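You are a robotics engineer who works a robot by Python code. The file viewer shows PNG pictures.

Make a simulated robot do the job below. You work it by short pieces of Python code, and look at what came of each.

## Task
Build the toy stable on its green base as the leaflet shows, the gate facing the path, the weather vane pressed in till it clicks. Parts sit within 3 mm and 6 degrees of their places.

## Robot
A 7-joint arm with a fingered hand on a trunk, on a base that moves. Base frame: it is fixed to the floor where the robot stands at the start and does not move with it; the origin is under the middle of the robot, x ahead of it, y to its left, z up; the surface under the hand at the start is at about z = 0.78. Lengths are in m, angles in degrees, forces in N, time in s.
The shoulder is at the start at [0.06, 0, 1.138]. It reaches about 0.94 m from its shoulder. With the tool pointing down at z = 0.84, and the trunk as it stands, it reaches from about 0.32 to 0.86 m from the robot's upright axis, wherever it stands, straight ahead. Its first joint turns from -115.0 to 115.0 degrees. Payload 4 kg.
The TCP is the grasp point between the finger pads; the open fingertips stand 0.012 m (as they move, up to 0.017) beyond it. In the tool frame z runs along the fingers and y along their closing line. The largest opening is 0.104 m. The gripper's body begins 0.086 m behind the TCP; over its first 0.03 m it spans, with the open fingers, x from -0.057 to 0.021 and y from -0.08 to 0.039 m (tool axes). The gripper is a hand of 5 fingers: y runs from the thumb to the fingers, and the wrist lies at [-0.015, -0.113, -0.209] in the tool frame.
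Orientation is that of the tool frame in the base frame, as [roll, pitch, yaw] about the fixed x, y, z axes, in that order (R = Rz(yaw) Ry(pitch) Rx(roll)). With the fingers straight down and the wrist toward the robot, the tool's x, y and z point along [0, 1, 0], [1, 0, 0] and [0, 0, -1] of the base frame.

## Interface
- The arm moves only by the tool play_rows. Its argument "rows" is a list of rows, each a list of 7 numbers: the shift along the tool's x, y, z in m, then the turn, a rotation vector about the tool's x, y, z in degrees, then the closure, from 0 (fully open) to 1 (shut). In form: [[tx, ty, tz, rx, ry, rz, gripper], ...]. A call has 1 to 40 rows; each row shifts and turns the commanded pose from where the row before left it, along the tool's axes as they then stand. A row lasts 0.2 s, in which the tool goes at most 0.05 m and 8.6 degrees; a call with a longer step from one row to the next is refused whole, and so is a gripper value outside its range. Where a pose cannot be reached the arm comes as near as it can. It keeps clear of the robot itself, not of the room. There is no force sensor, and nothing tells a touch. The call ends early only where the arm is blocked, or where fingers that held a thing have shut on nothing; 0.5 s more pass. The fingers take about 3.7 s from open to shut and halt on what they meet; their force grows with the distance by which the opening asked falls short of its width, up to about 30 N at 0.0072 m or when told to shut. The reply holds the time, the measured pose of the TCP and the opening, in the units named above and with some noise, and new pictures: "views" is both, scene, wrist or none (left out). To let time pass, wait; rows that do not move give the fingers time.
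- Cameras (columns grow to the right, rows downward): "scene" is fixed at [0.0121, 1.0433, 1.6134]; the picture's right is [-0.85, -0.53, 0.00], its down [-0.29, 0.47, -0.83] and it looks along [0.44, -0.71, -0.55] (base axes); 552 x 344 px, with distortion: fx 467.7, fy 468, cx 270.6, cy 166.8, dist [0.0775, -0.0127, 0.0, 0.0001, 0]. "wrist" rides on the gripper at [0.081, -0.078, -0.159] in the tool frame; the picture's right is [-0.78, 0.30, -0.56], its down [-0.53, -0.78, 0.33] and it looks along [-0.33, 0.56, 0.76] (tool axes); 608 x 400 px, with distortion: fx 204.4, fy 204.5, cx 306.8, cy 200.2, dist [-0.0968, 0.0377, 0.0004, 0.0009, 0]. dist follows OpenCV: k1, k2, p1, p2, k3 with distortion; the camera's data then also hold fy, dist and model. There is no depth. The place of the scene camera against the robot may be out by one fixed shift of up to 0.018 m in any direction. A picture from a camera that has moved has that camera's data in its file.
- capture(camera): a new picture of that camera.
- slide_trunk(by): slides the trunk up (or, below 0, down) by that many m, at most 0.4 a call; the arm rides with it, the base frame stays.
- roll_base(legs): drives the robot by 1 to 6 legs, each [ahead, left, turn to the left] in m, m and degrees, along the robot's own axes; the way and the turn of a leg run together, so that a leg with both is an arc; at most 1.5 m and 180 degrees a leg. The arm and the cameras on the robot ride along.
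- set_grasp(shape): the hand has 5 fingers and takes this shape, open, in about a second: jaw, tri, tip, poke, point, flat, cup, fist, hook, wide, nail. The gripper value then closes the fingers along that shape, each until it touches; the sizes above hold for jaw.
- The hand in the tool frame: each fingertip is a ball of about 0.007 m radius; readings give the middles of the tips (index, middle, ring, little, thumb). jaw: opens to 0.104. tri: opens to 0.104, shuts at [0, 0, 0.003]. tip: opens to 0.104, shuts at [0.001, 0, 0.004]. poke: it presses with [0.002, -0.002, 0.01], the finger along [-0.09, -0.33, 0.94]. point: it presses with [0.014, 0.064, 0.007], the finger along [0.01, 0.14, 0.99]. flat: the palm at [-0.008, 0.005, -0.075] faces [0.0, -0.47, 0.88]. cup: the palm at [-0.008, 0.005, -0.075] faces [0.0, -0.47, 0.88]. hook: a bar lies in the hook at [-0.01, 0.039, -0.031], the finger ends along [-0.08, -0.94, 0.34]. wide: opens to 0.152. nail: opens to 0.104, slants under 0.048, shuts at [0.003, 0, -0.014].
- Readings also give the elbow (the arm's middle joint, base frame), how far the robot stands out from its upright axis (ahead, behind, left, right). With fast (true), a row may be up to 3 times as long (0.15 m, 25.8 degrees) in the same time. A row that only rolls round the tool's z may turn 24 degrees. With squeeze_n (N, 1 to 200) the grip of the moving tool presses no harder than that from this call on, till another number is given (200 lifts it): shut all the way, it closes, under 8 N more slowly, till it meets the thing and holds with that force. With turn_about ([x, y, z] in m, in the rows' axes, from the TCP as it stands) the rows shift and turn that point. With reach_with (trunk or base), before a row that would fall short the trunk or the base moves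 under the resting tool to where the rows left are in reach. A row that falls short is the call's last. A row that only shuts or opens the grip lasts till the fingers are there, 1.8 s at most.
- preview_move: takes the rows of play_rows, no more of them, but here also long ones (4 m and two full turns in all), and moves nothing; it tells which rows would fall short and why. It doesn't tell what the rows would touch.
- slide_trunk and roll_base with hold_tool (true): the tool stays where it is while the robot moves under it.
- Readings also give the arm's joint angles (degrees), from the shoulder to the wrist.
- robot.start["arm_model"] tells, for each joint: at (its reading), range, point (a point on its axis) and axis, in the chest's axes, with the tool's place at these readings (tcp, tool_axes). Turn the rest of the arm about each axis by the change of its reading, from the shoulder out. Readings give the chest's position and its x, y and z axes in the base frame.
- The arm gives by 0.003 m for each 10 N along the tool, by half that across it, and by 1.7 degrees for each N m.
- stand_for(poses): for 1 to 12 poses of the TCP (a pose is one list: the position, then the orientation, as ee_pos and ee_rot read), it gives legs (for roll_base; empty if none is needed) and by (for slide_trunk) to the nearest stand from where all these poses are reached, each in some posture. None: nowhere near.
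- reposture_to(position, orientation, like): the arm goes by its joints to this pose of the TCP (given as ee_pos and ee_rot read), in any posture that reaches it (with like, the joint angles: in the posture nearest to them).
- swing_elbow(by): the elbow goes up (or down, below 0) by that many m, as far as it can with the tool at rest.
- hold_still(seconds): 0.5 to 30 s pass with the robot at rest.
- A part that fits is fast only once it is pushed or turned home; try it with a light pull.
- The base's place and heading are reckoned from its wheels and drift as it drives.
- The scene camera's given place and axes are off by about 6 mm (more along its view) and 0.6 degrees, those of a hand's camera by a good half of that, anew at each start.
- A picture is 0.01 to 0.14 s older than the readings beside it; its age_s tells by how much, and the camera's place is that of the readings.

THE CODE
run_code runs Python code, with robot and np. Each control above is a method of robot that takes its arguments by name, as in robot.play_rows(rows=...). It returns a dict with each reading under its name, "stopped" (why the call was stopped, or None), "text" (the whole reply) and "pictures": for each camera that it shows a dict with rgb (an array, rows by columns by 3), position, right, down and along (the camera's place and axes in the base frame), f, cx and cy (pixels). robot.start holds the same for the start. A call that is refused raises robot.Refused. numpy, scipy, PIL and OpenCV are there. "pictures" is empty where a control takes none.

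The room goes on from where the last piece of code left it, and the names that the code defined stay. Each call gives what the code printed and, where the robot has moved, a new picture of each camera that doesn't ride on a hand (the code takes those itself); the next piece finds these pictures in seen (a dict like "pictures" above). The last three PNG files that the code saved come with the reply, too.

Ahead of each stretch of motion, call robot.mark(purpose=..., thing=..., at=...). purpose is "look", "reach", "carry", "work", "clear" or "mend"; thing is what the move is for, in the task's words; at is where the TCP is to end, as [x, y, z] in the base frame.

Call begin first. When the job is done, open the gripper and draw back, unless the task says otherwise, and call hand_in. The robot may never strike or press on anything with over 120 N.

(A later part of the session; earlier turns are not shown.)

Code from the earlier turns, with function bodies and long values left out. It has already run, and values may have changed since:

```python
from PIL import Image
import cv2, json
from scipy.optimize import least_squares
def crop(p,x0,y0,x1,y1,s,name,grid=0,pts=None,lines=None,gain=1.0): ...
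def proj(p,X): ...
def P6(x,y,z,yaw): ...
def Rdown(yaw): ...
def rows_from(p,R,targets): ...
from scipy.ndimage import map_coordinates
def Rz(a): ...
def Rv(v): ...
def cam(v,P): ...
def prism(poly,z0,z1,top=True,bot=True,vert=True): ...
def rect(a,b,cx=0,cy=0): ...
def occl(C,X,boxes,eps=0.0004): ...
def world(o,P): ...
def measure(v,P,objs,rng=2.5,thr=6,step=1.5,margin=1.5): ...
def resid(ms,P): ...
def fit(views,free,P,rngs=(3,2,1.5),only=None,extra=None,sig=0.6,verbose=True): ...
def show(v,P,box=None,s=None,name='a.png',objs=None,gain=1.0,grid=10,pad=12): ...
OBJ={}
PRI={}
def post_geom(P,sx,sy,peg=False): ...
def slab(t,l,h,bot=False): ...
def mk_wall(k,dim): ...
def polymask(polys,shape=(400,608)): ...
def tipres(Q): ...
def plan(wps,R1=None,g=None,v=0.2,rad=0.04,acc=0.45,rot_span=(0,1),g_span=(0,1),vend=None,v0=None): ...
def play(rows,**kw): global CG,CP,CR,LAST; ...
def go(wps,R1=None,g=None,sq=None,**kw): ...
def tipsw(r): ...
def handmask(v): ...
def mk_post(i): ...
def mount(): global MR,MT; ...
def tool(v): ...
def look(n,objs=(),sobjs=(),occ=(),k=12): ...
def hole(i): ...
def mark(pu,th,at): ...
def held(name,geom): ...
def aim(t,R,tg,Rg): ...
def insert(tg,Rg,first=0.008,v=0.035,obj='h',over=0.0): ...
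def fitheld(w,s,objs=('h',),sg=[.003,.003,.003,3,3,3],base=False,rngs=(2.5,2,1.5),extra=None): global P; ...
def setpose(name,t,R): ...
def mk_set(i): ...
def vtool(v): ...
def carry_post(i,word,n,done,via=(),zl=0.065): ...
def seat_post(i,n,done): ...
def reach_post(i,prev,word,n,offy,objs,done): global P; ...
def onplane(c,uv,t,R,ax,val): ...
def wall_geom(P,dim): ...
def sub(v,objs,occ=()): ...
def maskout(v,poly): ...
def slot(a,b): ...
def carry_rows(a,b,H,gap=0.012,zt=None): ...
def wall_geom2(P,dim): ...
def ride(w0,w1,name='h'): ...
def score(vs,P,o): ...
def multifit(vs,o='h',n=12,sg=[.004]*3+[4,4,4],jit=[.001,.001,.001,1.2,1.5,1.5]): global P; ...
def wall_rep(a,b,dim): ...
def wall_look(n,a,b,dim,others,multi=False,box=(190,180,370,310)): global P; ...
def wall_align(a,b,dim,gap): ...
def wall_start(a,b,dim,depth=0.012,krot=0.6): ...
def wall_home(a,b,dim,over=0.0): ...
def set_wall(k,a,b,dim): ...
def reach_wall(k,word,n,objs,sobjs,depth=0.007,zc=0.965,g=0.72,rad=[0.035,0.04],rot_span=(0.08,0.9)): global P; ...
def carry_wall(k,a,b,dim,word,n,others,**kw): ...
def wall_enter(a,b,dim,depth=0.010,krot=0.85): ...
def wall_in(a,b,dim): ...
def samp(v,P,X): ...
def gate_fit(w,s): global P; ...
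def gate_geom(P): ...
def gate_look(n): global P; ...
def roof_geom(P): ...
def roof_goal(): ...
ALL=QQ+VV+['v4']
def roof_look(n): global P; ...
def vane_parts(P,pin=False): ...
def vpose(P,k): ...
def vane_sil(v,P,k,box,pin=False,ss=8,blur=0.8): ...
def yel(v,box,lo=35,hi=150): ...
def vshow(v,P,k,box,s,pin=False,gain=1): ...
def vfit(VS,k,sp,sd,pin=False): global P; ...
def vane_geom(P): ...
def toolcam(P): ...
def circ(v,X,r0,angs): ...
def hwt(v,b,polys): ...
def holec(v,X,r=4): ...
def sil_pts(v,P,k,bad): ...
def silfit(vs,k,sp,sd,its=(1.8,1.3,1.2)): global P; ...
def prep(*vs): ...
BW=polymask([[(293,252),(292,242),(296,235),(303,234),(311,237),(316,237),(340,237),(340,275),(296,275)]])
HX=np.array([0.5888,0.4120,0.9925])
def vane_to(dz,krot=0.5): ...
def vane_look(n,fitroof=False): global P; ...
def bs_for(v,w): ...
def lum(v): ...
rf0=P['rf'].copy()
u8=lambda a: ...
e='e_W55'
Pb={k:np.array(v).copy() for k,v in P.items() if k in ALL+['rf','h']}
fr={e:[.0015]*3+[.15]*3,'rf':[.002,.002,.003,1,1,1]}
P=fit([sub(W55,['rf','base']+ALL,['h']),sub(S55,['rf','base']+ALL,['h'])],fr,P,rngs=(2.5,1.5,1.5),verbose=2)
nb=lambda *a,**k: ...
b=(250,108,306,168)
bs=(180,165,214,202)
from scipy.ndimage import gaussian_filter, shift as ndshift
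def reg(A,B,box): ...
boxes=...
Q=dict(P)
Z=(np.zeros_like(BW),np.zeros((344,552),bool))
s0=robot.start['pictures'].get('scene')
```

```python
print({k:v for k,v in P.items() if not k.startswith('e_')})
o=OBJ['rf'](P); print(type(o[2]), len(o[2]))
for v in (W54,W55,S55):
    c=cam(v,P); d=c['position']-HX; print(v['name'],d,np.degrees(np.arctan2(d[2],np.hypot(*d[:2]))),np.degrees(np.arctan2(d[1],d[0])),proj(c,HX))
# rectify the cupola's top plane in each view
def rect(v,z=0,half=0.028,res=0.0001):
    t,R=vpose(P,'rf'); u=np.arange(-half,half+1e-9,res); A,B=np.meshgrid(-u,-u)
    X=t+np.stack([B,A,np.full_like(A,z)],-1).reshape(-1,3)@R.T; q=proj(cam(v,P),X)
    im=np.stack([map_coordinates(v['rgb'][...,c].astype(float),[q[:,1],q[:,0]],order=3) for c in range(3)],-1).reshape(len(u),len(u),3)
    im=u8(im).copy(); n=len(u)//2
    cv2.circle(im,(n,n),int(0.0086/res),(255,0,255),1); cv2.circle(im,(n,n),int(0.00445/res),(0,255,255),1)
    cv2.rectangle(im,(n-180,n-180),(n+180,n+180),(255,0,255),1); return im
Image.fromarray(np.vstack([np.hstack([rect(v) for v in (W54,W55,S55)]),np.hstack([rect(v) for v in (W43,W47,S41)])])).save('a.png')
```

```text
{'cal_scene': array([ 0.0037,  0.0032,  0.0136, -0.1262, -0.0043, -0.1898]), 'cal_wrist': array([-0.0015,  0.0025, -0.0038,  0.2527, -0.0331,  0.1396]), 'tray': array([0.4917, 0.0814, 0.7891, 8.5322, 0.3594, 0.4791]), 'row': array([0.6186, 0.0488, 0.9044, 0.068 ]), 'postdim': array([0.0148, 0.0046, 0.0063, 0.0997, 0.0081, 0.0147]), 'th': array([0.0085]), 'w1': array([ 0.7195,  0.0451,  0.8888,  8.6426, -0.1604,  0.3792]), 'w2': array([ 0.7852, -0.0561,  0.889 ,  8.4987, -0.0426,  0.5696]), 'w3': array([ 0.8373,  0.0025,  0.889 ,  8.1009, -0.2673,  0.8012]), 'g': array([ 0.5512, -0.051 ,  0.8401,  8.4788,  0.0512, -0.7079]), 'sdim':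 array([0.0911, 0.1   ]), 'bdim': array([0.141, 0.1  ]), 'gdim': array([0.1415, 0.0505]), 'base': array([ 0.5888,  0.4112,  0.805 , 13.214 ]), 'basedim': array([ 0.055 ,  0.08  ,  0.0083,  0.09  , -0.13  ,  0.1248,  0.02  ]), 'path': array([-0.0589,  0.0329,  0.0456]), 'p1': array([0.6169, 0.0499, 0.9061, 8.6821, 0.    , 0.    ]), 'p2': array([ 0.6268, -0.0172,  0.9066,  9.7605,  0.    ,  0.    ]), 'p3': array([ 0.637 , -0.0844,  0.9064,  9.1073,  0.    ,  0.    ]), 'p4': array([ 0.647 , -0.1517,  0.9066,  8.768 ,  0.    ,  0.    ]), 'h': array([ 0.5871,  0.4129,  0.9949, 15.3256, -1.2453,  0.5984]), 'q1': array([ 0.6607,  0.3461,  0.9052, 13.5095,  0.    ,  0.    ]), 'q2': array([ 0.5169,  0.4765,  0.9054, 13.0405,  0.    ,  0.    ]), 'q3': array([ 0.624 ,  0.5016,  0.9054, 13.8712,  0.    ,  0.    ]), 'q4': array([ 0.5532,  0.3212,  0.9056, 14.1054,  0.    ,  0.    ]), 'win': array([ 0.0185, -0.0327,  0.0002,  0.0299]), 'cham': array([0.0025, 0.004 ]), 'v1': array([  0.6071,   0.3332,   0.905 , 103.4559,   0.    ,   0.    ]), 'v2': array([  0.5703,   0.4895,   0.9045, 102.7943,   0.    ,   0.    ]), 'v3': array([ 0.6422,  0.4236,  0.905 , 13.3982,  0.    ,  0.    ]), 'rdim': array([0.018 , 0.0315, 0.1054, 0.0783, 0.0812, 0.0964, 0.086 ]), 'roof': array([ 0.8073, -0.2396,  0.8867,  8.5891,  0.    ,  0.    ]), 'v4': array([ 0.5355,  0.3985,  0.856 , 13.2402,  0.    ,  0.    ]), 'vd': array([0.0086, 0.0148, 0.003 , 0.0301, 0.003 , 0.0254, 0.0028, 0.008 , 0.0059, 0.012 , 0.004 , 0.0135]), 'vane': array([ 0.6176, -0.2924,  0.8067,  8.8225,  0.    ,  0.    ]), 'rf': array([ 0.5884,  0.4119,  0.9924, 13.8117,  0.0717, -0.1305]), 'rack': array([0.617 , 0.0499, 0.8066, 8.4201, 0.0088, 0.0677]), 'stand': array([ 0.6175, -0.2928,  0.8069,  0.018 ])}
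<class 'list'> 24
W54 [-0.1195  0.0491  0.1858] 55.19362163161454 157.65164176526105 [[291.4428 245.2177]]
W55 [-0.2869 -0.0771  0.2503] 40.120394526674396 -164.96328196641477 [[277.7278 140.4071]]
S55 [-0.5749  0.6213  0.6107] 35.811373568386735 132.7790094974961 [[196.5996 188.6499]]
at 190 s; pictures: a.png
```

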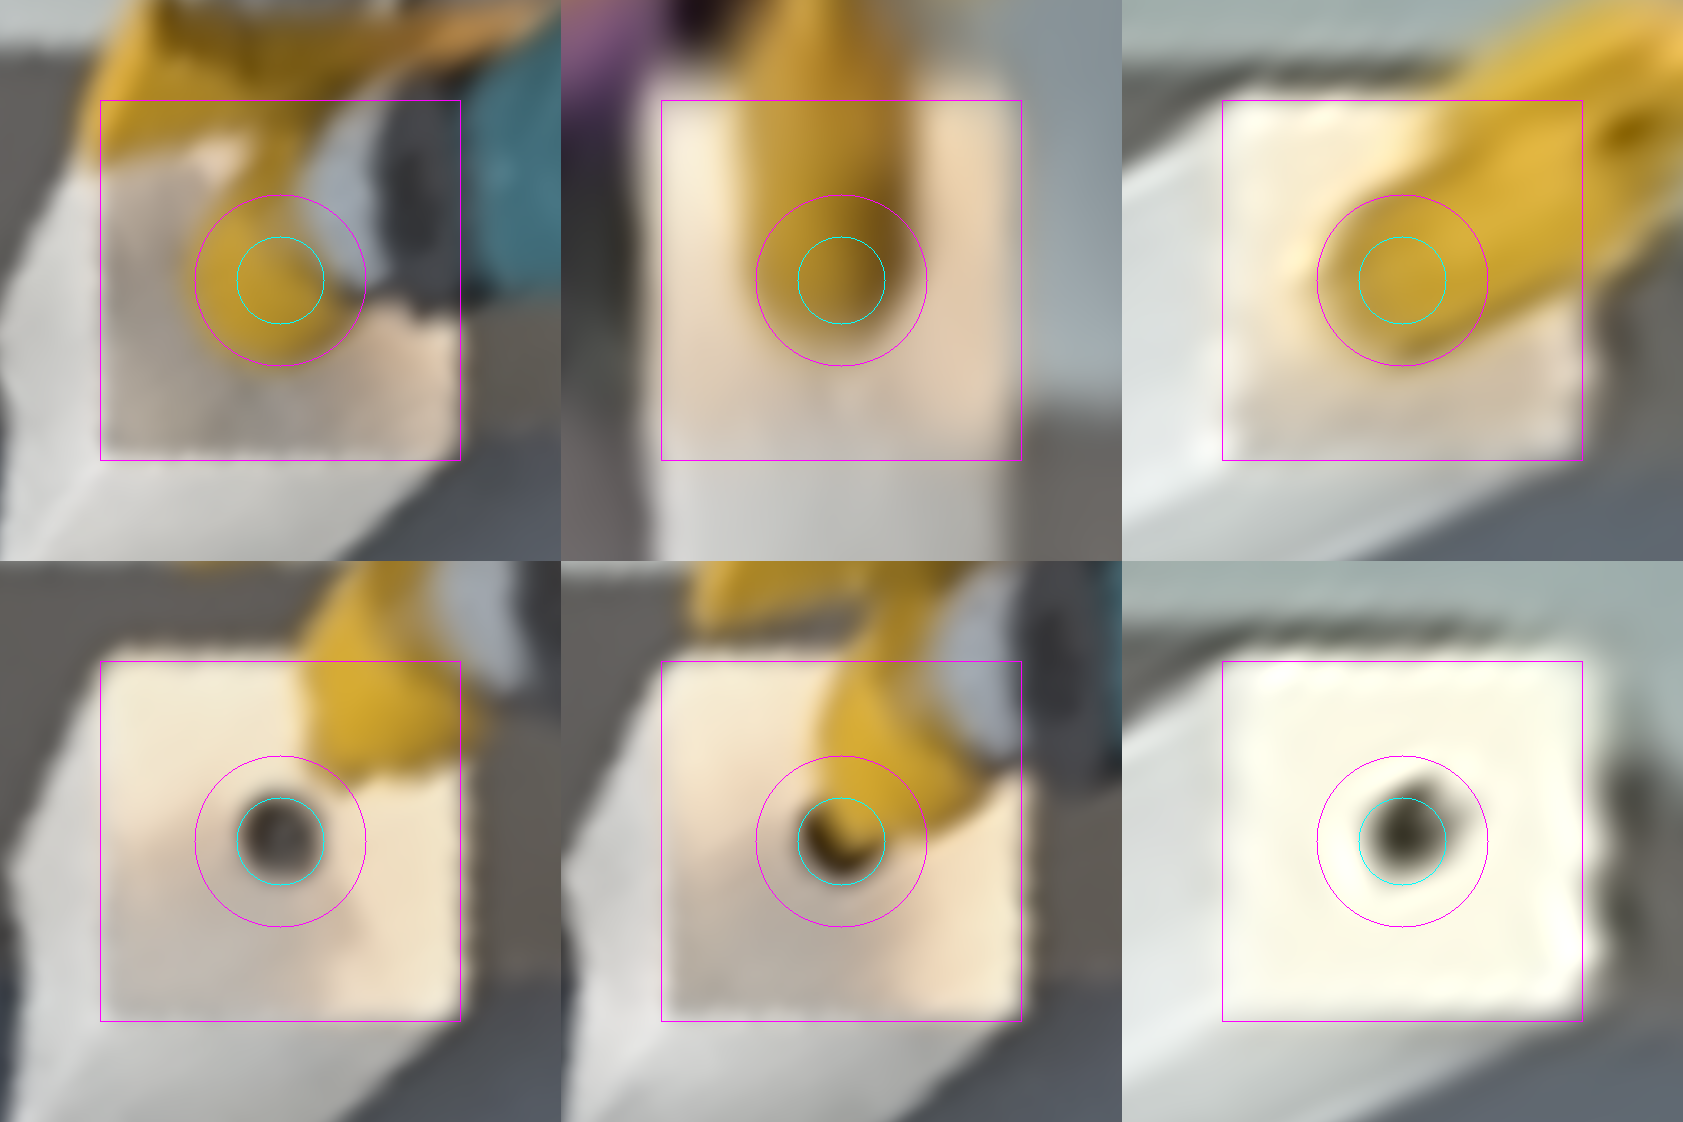

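Request:
hand_in()

```text
Handed in.
```

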